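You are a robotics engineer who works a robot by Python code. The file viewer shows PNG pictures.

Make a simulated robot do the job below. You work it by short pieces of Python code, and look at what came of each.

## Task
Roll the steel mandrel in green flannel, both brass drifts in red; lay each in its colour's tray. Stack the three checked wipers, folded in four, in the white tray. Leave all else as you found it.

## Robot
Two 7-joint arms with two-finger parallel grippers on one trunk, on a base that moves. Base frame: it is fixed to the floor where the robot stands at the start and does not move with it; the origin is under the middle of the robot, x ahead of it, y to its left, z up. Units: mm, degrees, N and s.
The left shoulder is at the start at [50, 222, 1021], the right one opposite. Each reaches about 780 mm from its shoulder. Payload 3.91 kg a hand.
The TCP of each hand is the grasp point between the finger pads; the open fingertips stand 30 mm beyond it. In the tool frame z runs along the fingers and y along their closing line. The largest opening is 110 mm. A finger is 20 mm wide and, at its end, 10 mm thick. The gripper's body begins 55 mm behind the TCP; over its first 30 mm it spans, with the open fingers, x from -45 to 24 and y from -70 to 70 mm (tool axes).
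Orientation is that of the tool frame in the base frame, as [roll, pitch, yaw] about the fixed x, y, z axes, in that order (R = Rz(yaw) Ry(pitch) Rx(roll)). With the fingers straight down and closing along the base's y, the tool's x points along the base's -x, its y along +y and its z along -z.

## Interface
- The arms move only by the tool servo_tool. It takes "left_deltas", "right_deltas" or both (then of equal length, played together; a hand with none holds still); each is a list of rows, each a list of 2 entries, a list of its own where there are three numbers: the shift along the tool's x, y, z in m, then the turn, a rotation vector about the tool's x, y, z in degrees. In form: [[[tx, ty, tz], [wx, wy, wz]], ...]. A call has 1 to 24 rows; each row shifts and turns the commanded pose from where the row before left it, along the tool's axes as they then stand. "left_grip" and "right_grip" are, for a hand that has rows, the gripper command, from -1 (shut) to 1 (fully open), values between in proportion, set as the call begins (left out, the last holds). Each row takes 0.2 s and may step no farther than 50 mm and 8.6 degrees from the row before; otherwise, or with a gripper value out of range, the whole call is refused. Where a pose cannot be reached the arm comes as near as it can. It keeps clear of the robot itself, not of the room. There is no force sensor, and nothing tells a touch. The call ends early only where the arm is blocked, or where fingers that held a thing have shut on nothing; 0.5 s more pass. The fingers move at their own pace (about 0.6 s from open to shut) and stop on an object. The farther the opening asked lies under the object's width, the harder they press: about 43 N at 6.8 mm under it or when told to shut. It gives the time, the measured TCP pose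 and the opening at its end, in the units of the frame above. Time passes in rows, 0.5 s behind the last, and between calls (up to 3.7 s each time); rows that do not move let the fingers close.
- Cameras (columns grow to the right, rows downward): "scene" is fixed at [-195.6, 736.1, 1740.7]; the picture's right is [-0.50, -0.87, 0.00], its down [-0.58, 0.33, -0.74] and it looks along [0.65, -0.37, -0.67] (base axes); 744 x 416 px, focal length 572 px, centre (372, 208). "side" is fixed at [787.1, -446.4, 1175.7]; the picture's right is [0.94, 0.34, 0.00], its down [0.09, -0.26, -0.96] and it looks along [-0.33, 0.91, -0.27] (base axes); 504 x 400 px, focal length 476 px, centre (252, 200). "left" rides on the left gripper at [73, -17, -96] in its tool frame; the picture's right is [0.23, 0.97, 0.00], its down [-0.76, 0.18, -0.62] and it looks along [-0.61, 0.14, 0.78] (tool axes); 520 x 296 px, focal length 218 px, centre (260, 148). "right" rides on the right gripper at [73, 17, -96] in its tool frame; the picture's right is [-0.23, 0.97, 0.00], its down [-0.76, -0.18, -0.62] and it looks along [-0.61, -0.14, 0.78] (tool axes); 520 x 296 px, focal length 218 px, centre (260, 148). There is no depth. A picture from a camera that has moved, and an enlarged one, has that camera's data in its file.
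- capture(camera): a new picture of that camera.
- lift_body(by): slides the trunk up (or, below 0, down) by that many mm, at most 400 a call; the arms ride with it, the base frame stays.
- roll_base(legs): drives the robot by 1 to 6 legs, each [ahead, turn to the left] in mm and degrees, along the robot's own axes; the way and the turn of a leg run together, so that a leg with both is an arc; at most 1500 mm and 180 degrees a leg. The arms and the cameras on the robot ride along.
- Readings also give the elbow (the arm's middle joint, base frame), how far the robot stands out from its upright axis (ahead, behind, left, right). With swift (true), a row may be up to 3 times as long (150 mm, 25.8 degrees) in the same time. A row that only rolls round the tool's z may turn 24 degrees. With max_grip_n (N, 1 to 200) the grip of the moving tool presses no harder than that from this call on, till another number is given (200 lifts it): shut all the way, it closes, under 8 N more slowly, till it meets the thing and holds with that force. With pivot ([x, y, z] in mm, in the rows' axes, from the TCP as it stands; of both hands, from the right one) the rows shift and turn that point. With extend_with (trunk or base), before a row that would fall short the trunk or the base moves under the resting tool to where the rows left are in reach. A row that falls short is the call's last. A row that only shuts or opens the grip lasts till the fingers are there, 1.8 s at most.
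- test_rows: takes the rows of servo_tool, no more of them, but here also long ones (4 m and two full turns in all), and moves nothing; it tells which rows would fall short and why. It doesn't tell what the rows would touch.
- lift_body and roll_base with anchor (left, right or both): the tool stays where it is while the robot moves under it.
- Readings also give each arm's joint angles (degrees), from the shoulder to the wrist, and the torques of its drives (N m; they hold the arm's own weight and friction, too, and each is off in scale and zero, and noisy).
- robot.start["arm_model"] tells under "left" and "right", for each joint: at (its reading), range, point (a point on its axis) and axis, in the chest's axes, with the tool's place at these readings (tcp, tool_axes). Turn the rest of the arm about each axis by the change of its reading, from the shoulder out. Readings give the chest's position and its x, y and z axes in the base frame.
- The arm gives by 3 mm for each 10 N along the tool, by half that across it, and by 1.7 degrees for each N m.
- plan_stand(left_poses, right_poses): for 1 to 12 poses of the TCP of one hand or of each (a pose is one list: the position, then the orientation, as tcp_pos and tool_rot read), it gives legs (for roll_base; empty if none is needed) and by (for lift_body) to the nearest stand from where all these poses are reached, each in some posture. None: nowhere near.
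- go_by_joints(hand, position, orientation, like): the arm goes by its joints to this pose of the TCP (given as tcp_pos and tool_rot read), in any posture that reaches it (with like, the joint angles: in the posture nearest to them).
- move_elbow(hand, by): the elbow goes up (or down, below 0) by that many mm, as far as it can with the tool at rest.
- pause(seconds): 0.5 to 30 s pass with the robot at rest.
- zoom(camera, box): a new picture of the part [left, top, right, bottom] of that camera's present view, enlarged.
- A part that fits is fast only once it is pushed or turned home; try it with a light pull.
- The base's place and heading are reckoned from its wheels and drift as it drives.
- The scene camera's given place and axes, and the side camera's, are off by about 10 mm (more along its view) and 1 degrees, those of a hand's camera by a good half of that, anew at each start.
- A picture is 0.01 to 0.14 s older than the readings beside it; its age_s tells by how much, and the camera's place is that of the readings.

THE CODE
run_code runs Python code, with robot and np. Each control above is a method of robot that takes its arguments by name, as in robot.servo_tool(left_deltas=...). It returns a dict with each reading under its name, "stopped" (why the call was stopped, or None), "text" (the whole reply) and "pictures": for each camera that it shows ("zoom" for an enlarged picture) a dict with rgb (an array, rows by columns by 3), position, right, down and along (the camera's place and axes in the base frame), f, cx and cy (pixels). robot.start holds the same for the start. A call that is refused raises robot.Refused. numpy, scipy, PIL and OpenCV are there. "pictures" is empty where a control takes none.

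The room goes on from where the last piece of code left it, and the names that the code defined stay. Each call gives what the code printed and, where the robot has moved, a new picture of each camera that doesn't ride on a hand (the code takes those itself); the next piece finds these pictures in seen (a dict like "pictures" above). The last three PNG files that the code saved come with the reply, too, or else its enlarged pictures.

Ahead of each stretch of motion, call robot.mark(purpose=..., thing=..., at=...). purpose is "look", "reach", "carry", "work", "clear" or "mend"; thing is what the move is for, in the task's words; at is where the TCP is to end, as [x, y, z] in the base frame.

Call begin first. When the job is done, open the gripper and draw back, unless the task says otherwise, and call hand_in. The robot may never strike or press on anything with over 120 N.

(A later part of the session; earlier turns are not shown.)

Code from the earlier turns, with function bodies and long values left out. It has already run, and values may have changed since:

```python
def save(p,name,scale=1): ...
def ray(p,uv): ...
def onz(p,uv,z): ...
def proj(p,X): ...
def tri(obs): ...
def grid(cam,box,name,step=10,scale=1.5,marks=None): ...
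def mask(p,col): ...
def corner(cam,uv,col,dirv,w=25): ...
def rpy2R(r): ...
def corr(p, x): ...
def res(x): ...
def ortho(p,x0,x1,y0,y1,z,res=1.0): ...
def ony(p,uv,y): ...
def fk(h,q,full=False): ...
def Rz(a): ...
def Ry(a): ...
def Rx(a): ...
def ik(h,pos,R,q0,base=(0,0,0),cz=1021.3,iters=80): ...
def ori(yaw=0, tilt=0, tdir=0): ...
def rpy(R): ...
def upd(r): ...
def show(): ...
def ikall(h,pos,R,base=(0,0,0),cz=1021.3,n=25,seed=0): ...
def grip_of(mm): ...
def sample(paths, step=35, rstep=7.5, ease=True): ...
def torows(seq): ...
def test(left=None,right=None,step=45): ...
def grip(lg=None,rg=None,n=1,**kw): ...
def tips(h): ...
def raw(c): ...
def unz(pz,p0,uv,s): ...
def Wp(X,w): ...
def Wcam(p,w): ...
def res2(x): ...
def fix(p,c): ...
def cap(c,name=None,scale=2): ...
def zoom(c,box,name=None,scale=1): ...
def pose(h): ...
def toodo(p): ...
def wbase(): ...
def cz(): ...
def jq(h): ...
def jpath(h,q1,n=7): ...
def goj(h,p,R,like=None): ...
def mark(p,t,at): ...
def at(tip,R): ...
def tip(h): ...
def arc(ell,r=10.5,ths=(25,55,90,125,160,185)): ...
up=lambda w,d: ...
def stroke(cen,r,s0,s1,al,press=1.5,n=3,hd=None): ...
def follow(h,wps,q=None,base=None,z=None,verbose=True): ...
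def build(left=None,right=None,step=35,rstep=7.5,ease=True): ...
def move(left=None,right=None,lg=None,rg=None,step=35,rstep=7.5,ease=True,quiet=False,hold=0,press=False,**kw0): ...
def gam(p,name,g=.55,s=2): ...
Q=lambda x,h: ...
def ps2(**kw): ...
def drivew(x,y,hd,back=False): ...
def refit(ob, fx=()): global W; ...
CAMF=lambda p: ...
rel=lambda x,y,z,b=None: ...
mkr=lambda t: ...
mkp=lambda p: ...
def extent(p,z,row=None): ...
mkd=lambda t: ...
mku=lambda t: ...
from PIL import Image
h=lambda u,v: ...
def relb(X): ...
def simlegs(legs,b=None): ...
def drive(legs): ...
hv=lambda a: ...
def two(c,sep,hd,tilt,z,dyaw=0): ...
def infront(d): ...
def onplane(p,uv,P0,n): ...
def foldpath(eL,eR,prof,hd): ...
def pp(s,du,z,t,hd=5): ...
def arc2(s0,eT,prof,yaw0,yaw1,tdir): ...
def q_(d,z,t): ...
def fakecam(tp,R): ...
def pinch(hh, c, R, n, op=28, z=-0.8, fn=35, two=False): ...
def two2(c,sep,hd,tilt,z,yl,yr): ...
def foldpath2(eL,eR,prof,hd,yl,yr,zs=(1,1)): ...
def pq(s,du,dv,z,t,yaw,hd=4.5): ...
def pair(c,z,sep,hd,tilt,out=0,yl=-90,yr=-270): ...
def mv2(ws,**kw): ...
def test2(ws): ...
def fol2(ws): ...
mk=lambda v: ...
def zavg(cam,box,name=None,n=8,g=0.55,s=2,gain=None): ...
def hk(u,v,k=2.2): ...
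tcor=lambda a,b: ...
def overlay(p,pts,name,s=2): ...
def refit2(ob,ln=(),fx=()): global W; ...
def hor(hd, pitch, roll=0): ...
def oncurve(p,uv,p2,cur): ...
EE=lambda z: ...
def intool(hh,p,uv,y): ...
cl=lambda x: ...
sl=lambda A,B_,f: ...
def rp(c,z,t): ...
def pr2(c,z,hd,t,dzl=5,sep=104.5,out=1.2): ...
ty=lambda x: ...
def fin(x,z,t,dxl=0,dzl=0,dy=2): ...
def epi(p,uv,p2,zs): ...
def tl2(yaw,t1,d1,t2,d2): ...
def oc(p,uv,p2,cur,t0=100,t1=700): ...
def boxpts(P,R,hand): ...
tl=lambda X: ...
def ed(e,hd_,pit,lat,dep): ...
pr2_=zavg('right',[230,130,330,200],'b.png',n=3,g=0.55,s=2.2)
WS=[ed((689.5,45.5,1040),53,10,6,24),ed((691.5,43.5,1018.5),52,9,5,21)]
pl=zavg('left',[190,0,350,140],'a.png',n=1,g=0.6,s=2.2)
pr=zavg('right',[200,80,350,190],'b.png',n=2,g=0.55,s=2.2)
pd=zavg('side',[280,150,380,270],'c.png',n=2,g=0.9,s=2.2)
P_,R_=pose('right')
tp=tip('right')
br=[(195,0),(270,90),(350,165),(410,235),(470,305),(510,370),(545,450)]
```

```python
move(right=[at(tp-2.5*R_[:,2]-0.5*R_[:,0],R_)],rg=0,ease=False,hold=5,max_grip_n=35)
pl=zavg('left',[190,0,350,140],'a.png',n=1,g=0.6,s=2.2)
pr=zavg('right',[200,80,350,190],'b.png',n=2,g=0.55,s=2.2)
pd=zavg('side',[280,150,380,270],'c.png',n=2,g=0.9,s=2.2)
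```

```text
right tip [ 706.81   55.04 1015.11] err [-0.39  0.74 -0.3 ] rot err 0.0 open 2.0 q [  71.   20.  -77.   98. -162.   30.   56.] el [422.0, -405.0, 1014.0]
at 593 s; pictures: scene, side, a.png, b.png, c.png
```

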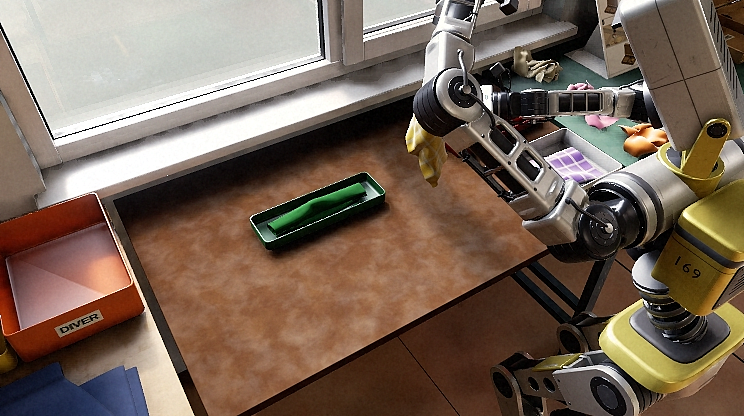

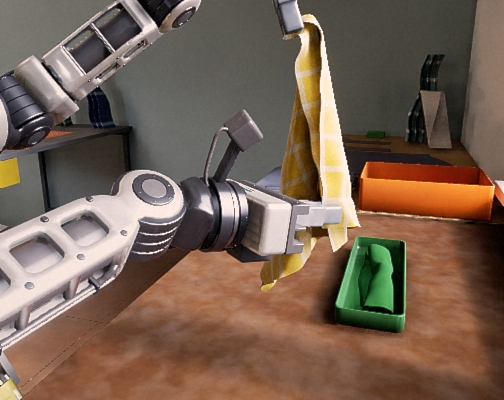

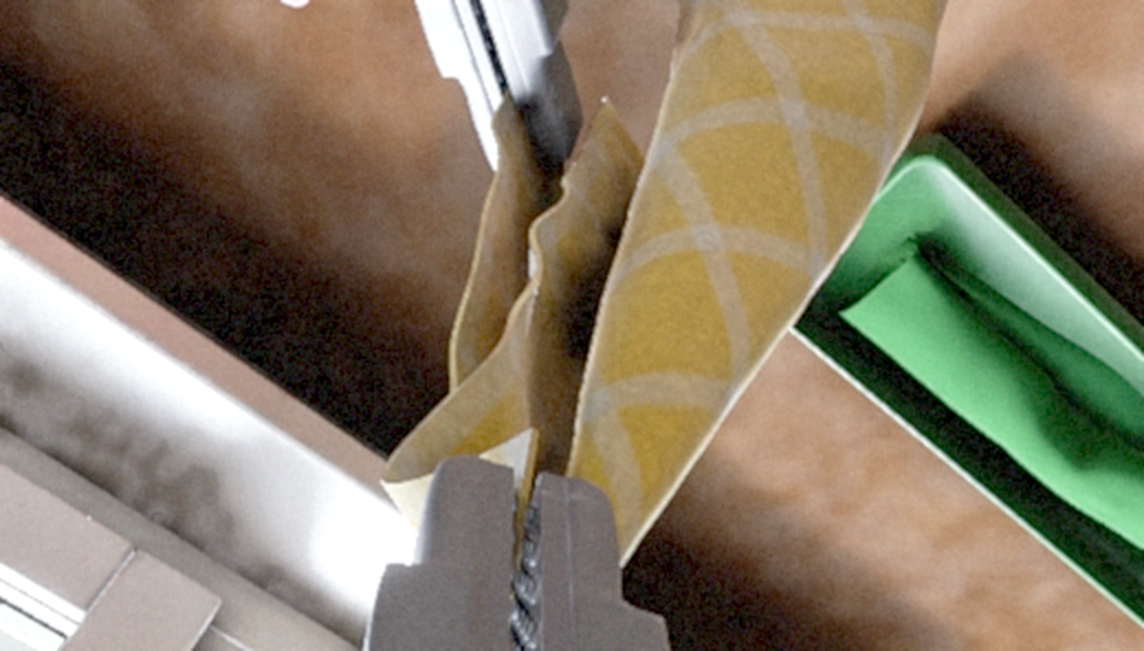

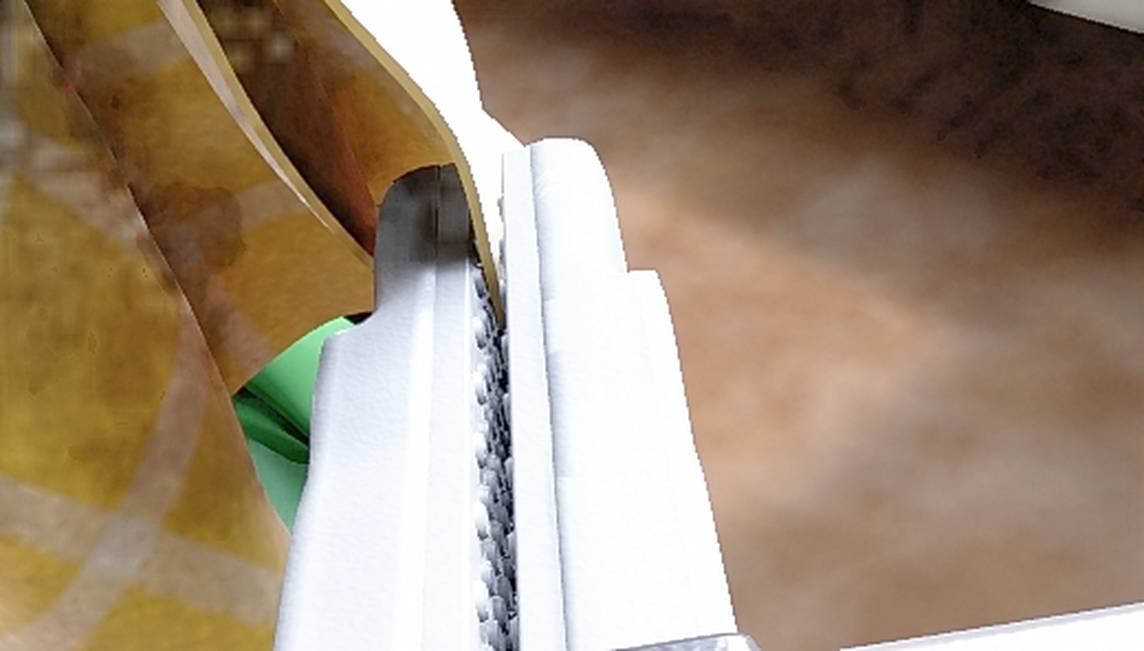

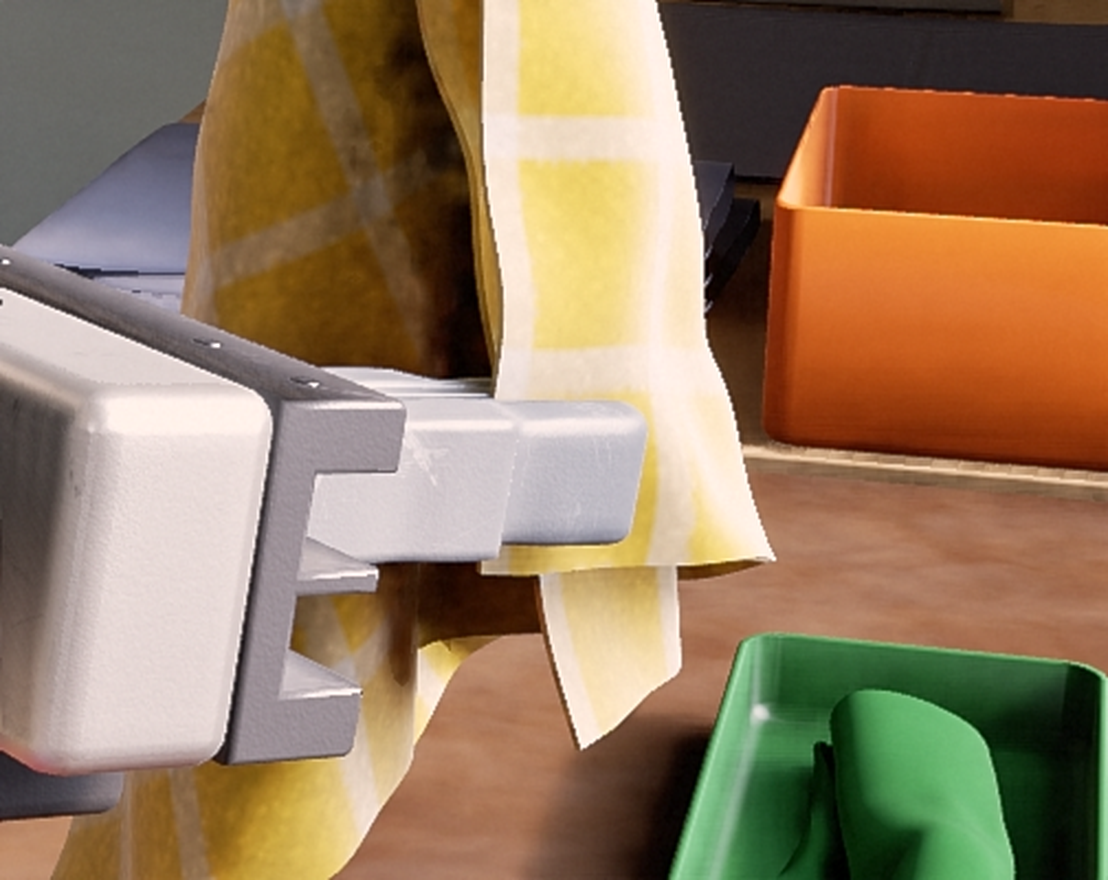

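```python
hd=3;SEP=234
fl,fr=two2(cl(685),SEP,hd,25,298,-88,-88)
tL1=fl[0]+30*fl[1][:,2];tR1=fr[0]+30*fr[1][:,2];print(tL1,tR1)
Rg=pose('right')[1];RL0=pose('left')[1]
Rm=sl(hor(22,20,180),fr[1],.3)
PL=[(653,80,1203),(657,89,1195),(664,104,1172),(670,119,1143),(676,132,1113),tL1]
PRr=[(706,33,1024),(704,5,1038),(700,-32,1058),(696,-64,1077),(693,-86,1091),tR1]
RR=[sl(Rg,Rm,.3),sl(Rg,Rm,.65),Rm,sl(Rm,fr[1],.38),sl(Rm,fr[1],.75),fr[1]]
WL=[at(p,sl(RL0,fl[1],f)) for p,f in zip(PL,(.1,.27,.48,.68,.87,1))];WR=[at(p,R) for p,R in zip(PRr,RR)]
for a,b,p1,p2 in zip(WL,WR,PL,PRr):
    A=boxpts(*a,'left');B=boxpts(*b,'right');print(round(np.linalg.norm(np.array(p1)-p2)),round(np.linalg.norm(A[:,None]-B[None],axis=2).min()))
follow('left',WL);follow('right',WR)
test(left=WL,right=WR)
```

```text
[ 678.88  138.18 1097.3 ] [ 691.12  -95.5  1097.3 ]
193 100
184 95
181 75
196 66
220 92
234 96
   [ 643.   82. 1231.] [131.  30. -94.  73. 110. -99.  56.] 0.0 [ 390.  268. 1276.]
   [ 647.   90. 1223.] [130.  31. -94.  74. 108. -99.  37.] 0.0 [ 392.  271. 1272.]
   [ 654.  104. 1200.] [127.  34. -94.  78. 104. -98.  14.] 0.1 [ 393.  284. 1258.]
   [ 659.  119. 1171.] [124.  37. -94.  83. 100. -95.  -6.] 0.1 [ 392.  301. 1241.]
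   [ 664.  131. 1140.] [121.  41. -94.  88.  95. -91. -26.] 0.1 [ 389.  317. 1224.]
   [ 666.  138. 1124.] [119.  43. -94.  91.  93. -89. -40.] 0.0 [ 387.  325. 1214.]
   [ 686.   12. 1033.] [  88.   23.  -90.  102. -154.   39.   63.] 0.0 [ 498. -400. 1090.]
   [ 683.  -11. 1051.] [  99.   22.  -94.  104. -139.   50.   59.] 0.2 [ 496. -399. 1146.]
   [ 678.  -43. 1075.] [ 107.   22.  -94.  104. -125.   62.   51.] 0.2 [ 487. -399. 1185.]
   [ 678.  -73. 1099.] [ 113.   23.  -93.   96. -101.   67.   15.] 0.0 [ 475. -404. 1213.]
   [ 678.  -91. 1117.] [117.  19. -93.  85. -89.  79. -13.] 0.0 [ 472. -381. 1233.]
   [ 678.  -96. 1124.] [119.  13. -95.  77. -85.  87. -29.] 0.2 [ 471. -355. 1245.]
every row is in reach
at 593 s; pictures: scene, side
```

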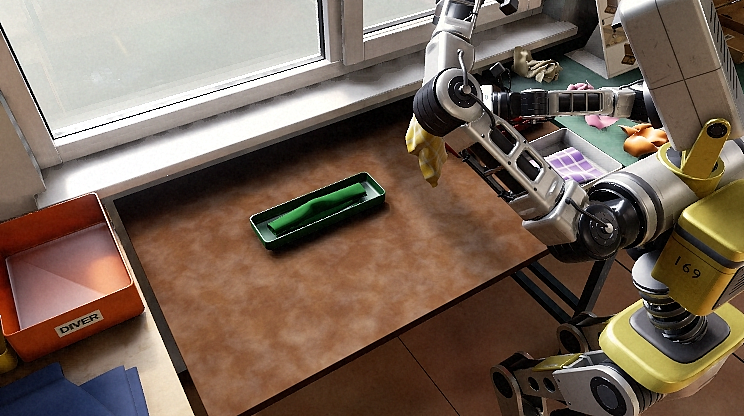

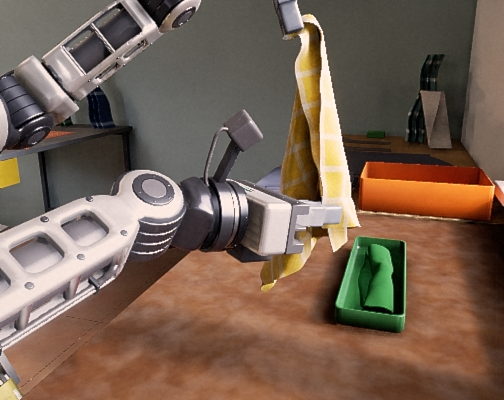

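```python
PRr=[(706,33,1027),(704,3,1045),(700,-36,1068),(696,-67,1085),(693,-87,1095),tR1]
WR=[at(p,R) for p,R in zip(PRr,RR)]
mark('work','yellow checked wiper',tR1)
move(left=WL,right=WR,step=22,rstep=6.5)
upd(robot.pause(seconds=1))
pl=cap('left','a.png',2.2);pr=cap('right','b.png',2.2)
pd=zavg('side',[200,60,460,360],'c.png',n=1,g=0.9,s=2.2)
```

```text
left tip [ 678.65  138.06 1097.13] err [-0.04 -0.15 -0.09] rot err 0.4 open 2.0 q [120.  43. -95.  91.  94. -89. -40.] el [345.0, 312.0, 1216.0]
right tip [ 690.25  -95.24 1097.78] err [-1.03  0.37  0.41] rot err 0.4 open 2.0 q [113.  13. -85.  78. -94.  94. -28.] el [420.0, -369.0, 1218.0]
at 599 s; pictures: scene, side, a.png, b.png, c.png
```

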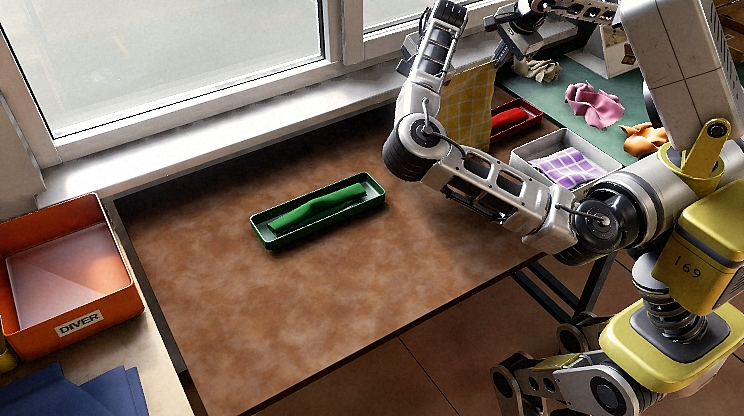

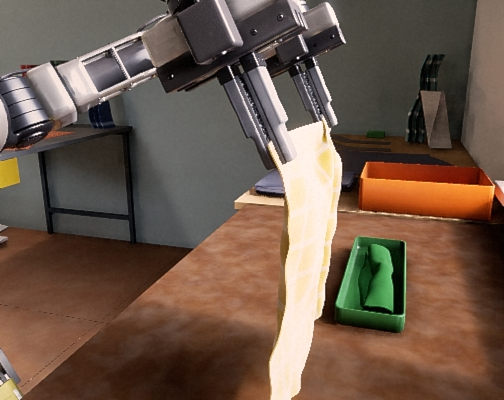

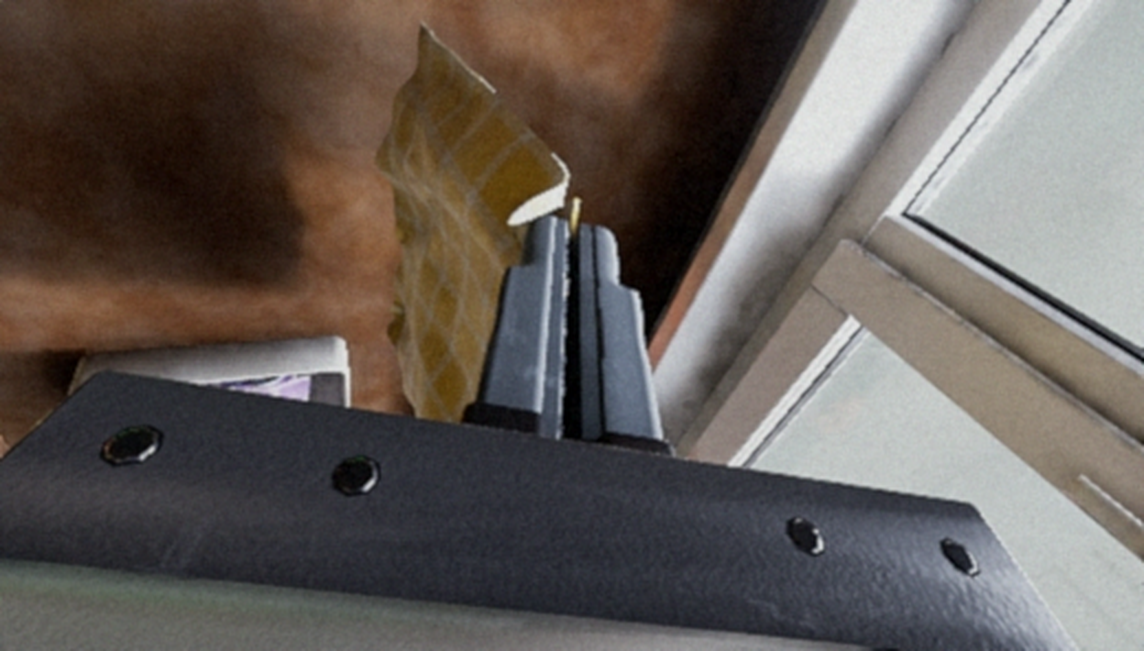

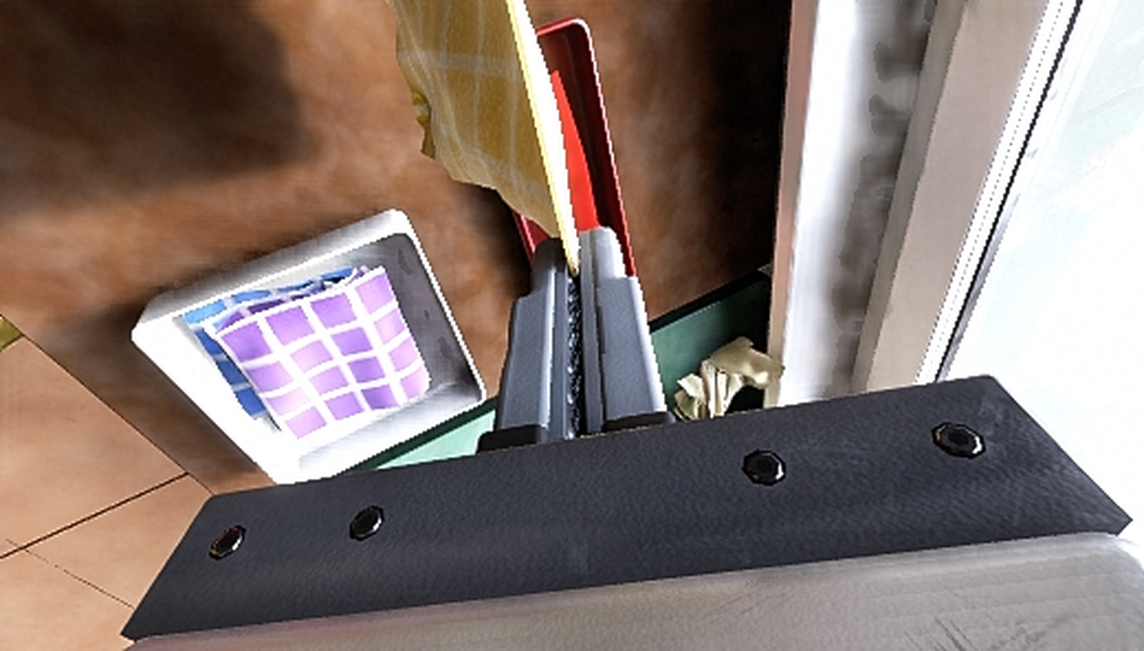

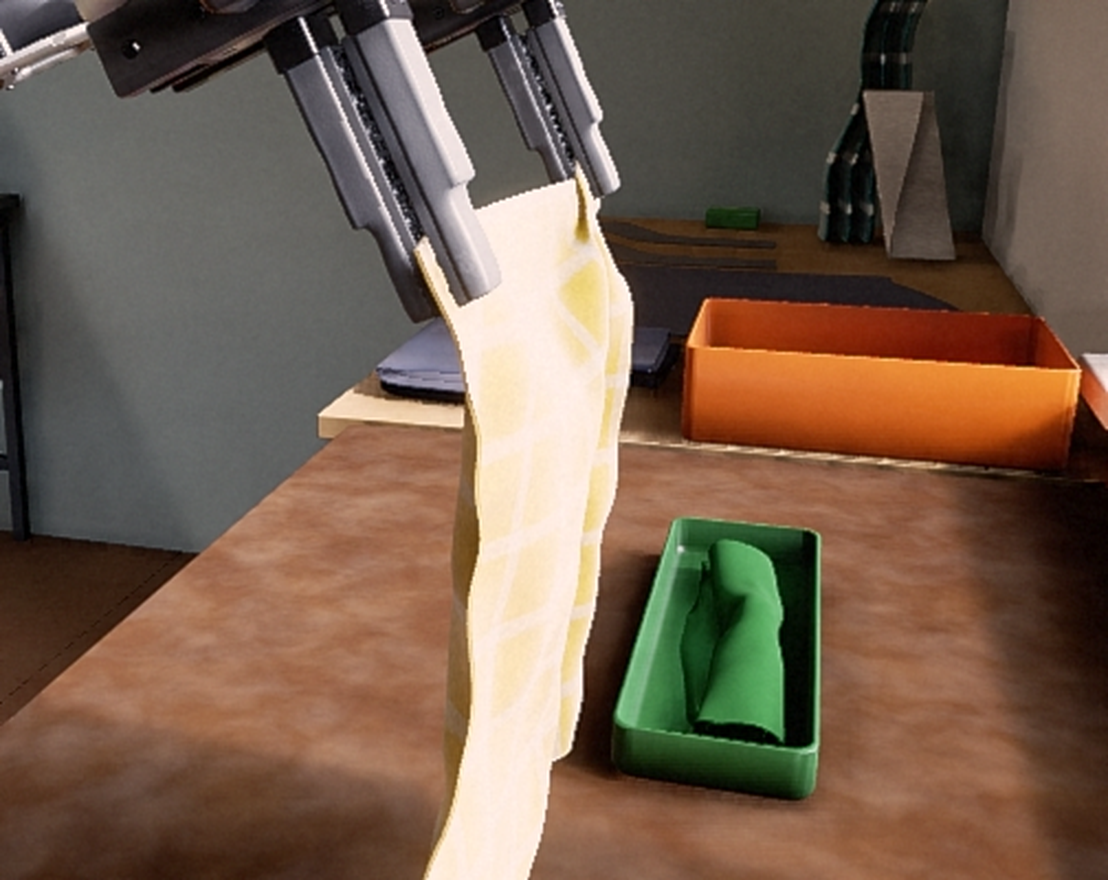

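```python
pl=zavg('left',[160,0,320,130],'a.png',n=4,g=0.6,s=2.2)
pr=zavg('right',[150,0,300,130],'b.png',n=4,g=0.55,s=2.2)
pd=zavg('side',[290,100,360,170],'c.png',n=3,g=1.6,s=2.2,gain=1)
```

```text
at 599 s; pictures: a.png, b.png, c.png
```

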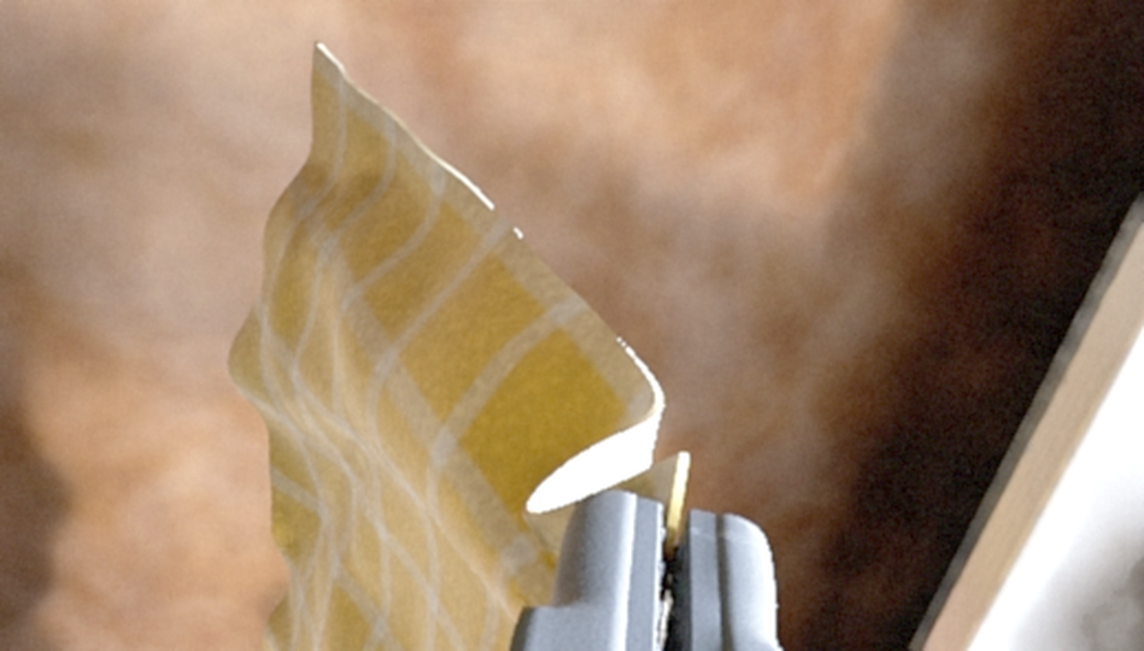

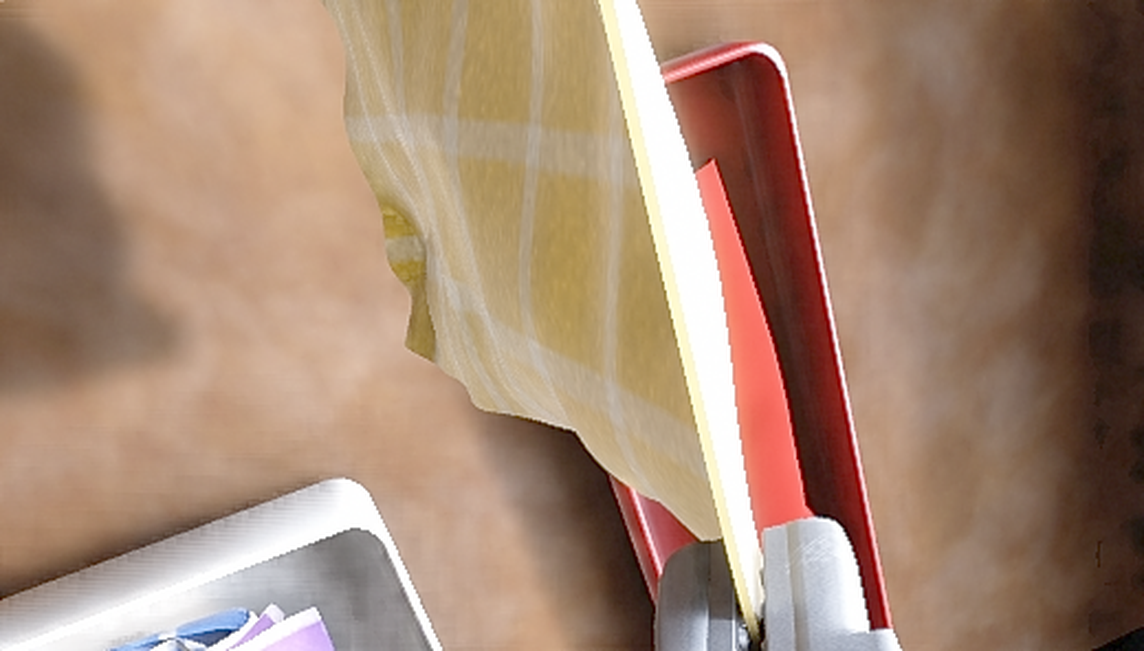

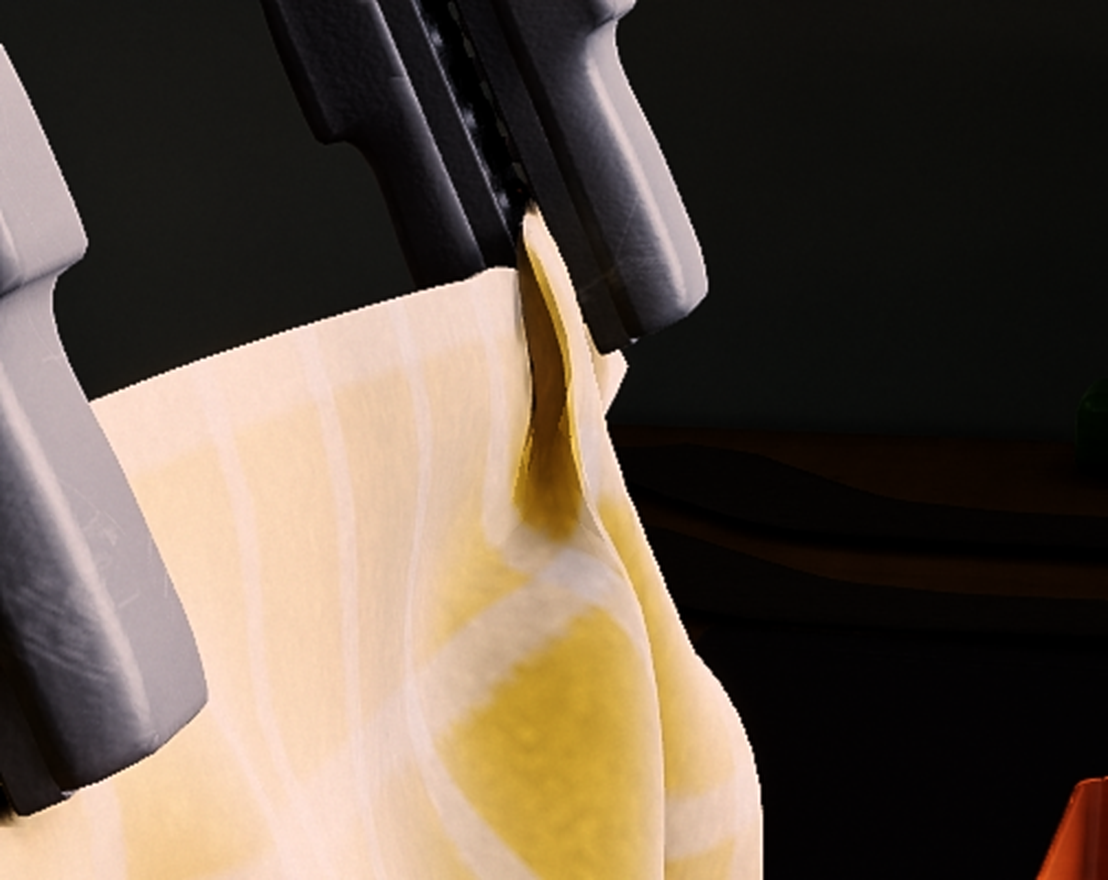

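```python
ps=zavg('scene',[410,40,530,180],'a.png',n=6,g=0.6,s=2)
pd2=zavg('side',[230,280,380,400],'b.png',n=3,g=1.6,s=2.2,gain=1)
print(tips('left'))
```

```text
{'l+1+1': array([ 678.55,  148.2 , 1097.59]), 'l+1-1': array([ 676.74,  148.02, 1096.75]), 'l-1+1': array([ 680.35,  128.28, 1097.9 ]), 'l-1-1': array([ 678.54,  128.11, 1097.07])}
at 599 s; pictures: a.png, b.png
```

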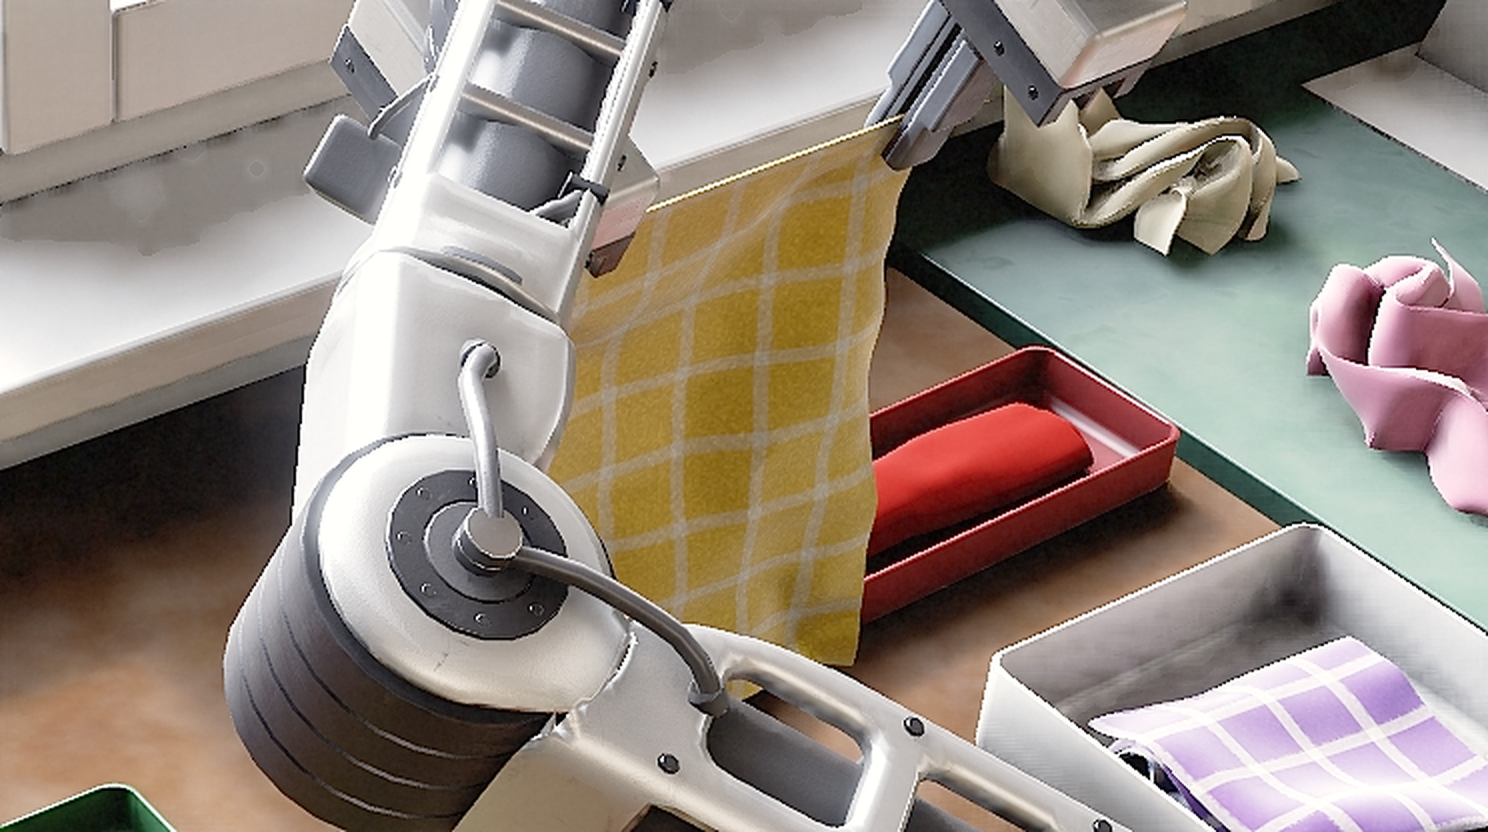

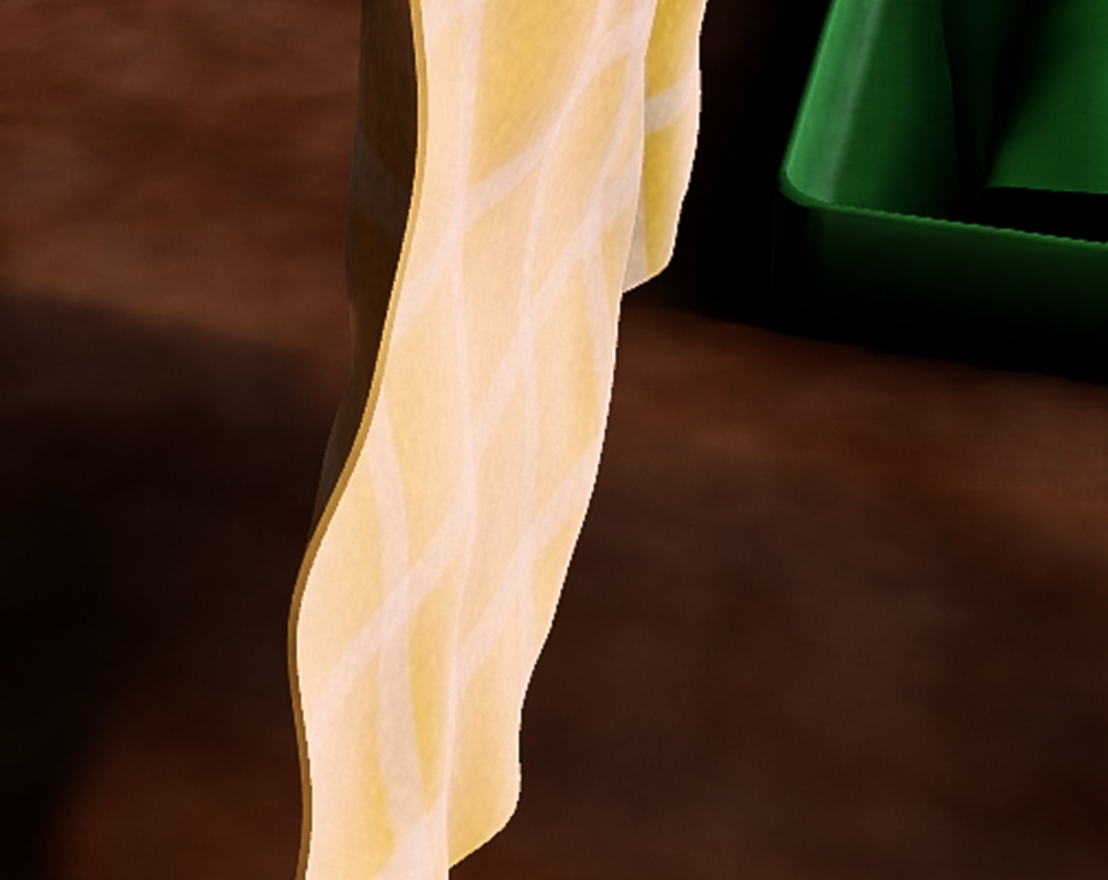

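```python
pd=zavg('side',[300,112,352,160],'c.png',n=6,g=2.2,s=2.2,gain=1)
PR_,RR_=pose('right');PL_,RL_=pose('left')
a=tip('right')-19*RR_[:,2];b=tip('left')-10*RL_[:,2];d=(b-a)/np.linalg.norm(b-a)
im=Image.open('c.png');from PIL import ImageDraw
dr=ImageDraw.Draw(im)
for s in (30,64,98,132,166,200,234):
    U=proj(pd,a+d*(s-16))*2.2;dr.ellipse([U[0]-5,U[1]-5,U[0]+5,U[1]+5],outline='red');dr.text((U[0],U[1]-20),str(s),fill='cyan');print(s,U)
for k,v_ in list(tips('left').items())+list(tips('right').items()):
    U=proj(pd,v_)*2.2;dr.ellipse([U[0]-4,U[1]-4,U[0]+4,U[1]+4],outline='lime');dr.text((U[0],U[1]+8),k,fill='lime')
im.save('c.png')
pr=zavg('right',[150,0,260,40],'b.png',n=4,g=0.7,s=2.2)
```

```text
30 [-310.31  522.15]
64 [-128.62  443.33]
98 [ 27.42 375.62]
132 [162.89 316.84]
166 [281.6  265.33]
200 [386.5  219.82]
234 [479.84 179.32]
at 599 s; pictures: c.png, b.png
```

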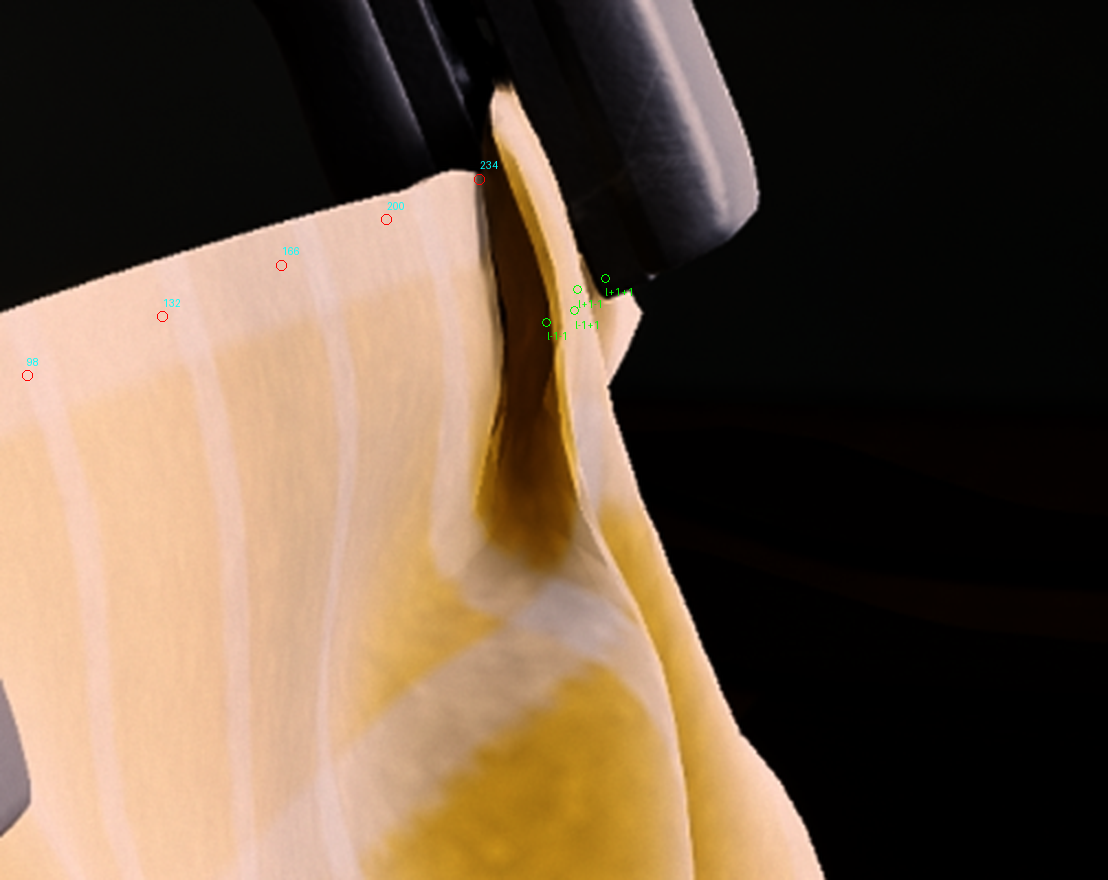

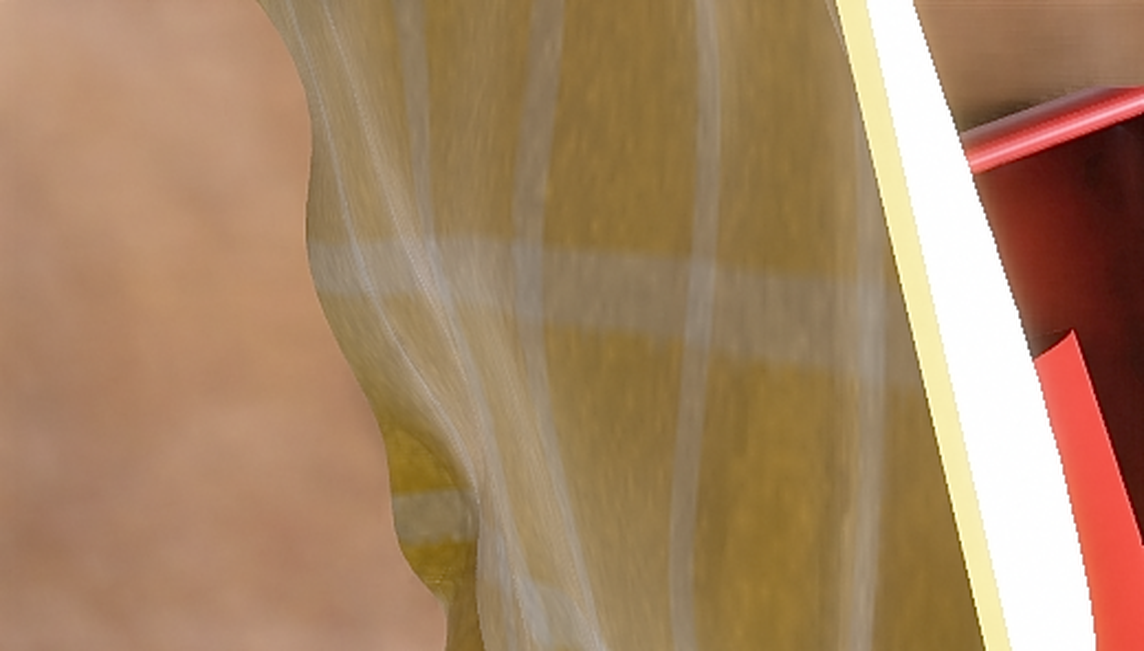

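```python
def lay(x,z,t,f=1):
    a,b=two2(cl(x),234+4*f,hd,t,z,-88,-88)
    p=a[0]+30*a[1][:,2]+[0,0,12*f]
    return at(p,a[1]@Ry(16*f)),b
LP=[(685,280,25,.6),(684,266,25,1),(672,252,25,1),(640,230,25,1),(585,190,22,1),(520,140,14,1),(458,95,3,1),(412,78,-6,1)]
WW=[lay(*x) for x in LP];WL=[w[0] for w in WW];WR=[w[1] for w in WW]
print(WL[1][1][:,2],WL[1][1][:,0])
for a,b in WW:
    A=boxpts(*a,'left');B=boxpts(*b,'right')
    ax=np.array([a[0]-a[1][:,2]*s for s in(100,130,160,190)]);bx=np.array([b[0]-b[1][:,2]*s for s in(100,130,160,190)])
    print(round(np.linalg.norm(A[:,None]-B[None],axis=2).min()),round(np.linalg.norm(ax[:,None]-B[None],axis=2).min()),round(np.linalg.norm(ax[:,None]-bx[None],axis=2).min()))
follow('left',WL);follow('right',WR)
test(left=WL,right=WR)
```

```text
[ 0.38  0.3  -0.88] [-0.2   0.95  0.24]
80 118 200
71 103 178
71 103 178
71 103 178
71 103 178
71 103 177
70 103 177
70 102 177
   [ 667.  134. 1113.] [121.  38. -99.  92.  89. -93. -35.] 0.1 [ 398.  306. 1227.]
   [ 666.  131. 1104.] [ 121.   35. -102.   92.   87.  -95.  -32.] 0.1 [ 406.  292. 1232.]
   [ 654.  131. 1090.] [ 121.   37. -102.   96.   86.  -95.  -29.] 0.0 [ 403.  299. 1227.]
   [ 622.  129. 1068.] [ 121.   41. -103.  106.   85.  -95.  -22.] 0.0 [ 393.  315. 1221.]
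   [ 569.  126. 1028.] [ 119.   45. -104.  119.   87.  -96.  -14.] 0.1 [ 383.  332. 1209.]
   [508. 123. 979.] [ 116.   47. -106.  130.   90.  -96.   -6.] 0.2 [ 381.  342. 1192.]
   [451. 120. 935.] [ 111.   48. -108.  135.   94.  -94.   -3.] 0.2 [ 386.  345. 1172.]
   [410. 118. 918.] [ 107.   48. -109.  138.   99.  -94.   -1.] 0.1 [ 389.  346. 1160.]
   [ 679.  -97. 1106.] [111.  14. -85.  80. -95.  93. -27.] 0.0 [ 488. -359. 1208.]
   [ 678.  -98. 1092.] [109.  15. -86.  82. -96.  92. -26.] 0.0 [ 490. -363. 1201.]
   [ 666.  -99. 1078.] [108.  17. -86.  86. -96.  91. -23.] 0.0 [ 491. -370. 1195.]
   [ 634. -101. 1056.] [107.  19. -87.  96. -97.  91. -16.] 0.1 [ 490. -384. 1189.]
   [ 580. -103. 1017.] [105.  21. -88. 109. -97.  91.  -6.] 0.2 [ 491. -395. 1175.]
   [ 519. -107.  968.] [100.  22. -89. 118. -94.  91.   3.] 0.2 [ 496. -397. 1151.]
   [ 463. -109.  924.] [ 93.  22. -91. 122. -90.  89.   8.] 0.2 [ 500. -395. 1119.]
   [ 421. -112.  907.] [ 89.  21. -91. 125. -85.  88.  11.] 0.1 [ 501. -393. 1099.]
every row is in reach
at 599 s; pictures: scene, side
```

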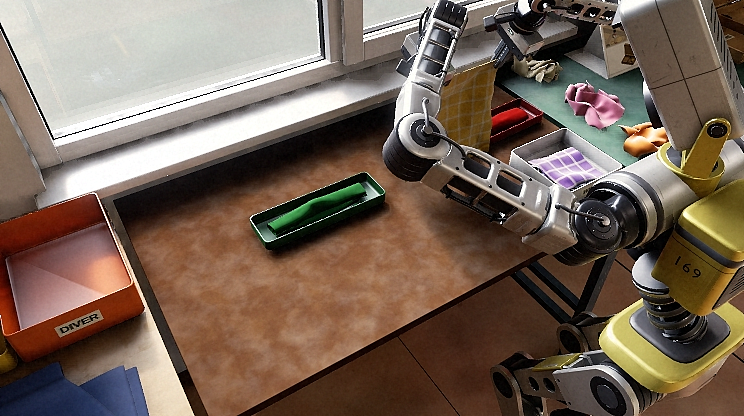

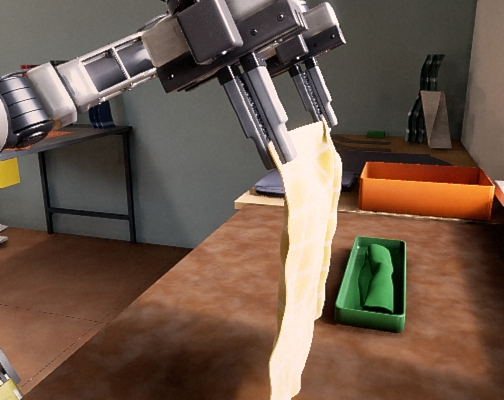

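```python
mark('work','yellow checked wiper',[418,-112,877])
move(left=WL[:5],right=WR[:5],step=21)
pl=cap('left','a.png',2.2);pr=cap('right','b.png',2.2)
pd=zavg('side',[100,130,400,400],'c.png',n=1,g=1.3,s=2.2,gain=1)
```

```text
left tip [ 578.6   135.15 1000.89] err [-0.49  0.18 -0.55] rot err 0.7 open 2.0 q [ 119.   45. -103.  120.   86.  -96.  -14.] el [342.0, 321.0, 1206.0]
right tip [ 590.93 -103.45  989.71] err [-0.34 -0.8   0.38] rot err 0.2 open 2.0 q [106.  22. -89. 109. -96.  90.  -5.] el [423.0, -412.0, 1181.0]
at 602 s; pictures: scene, side, a.png, b.png, c.png
```

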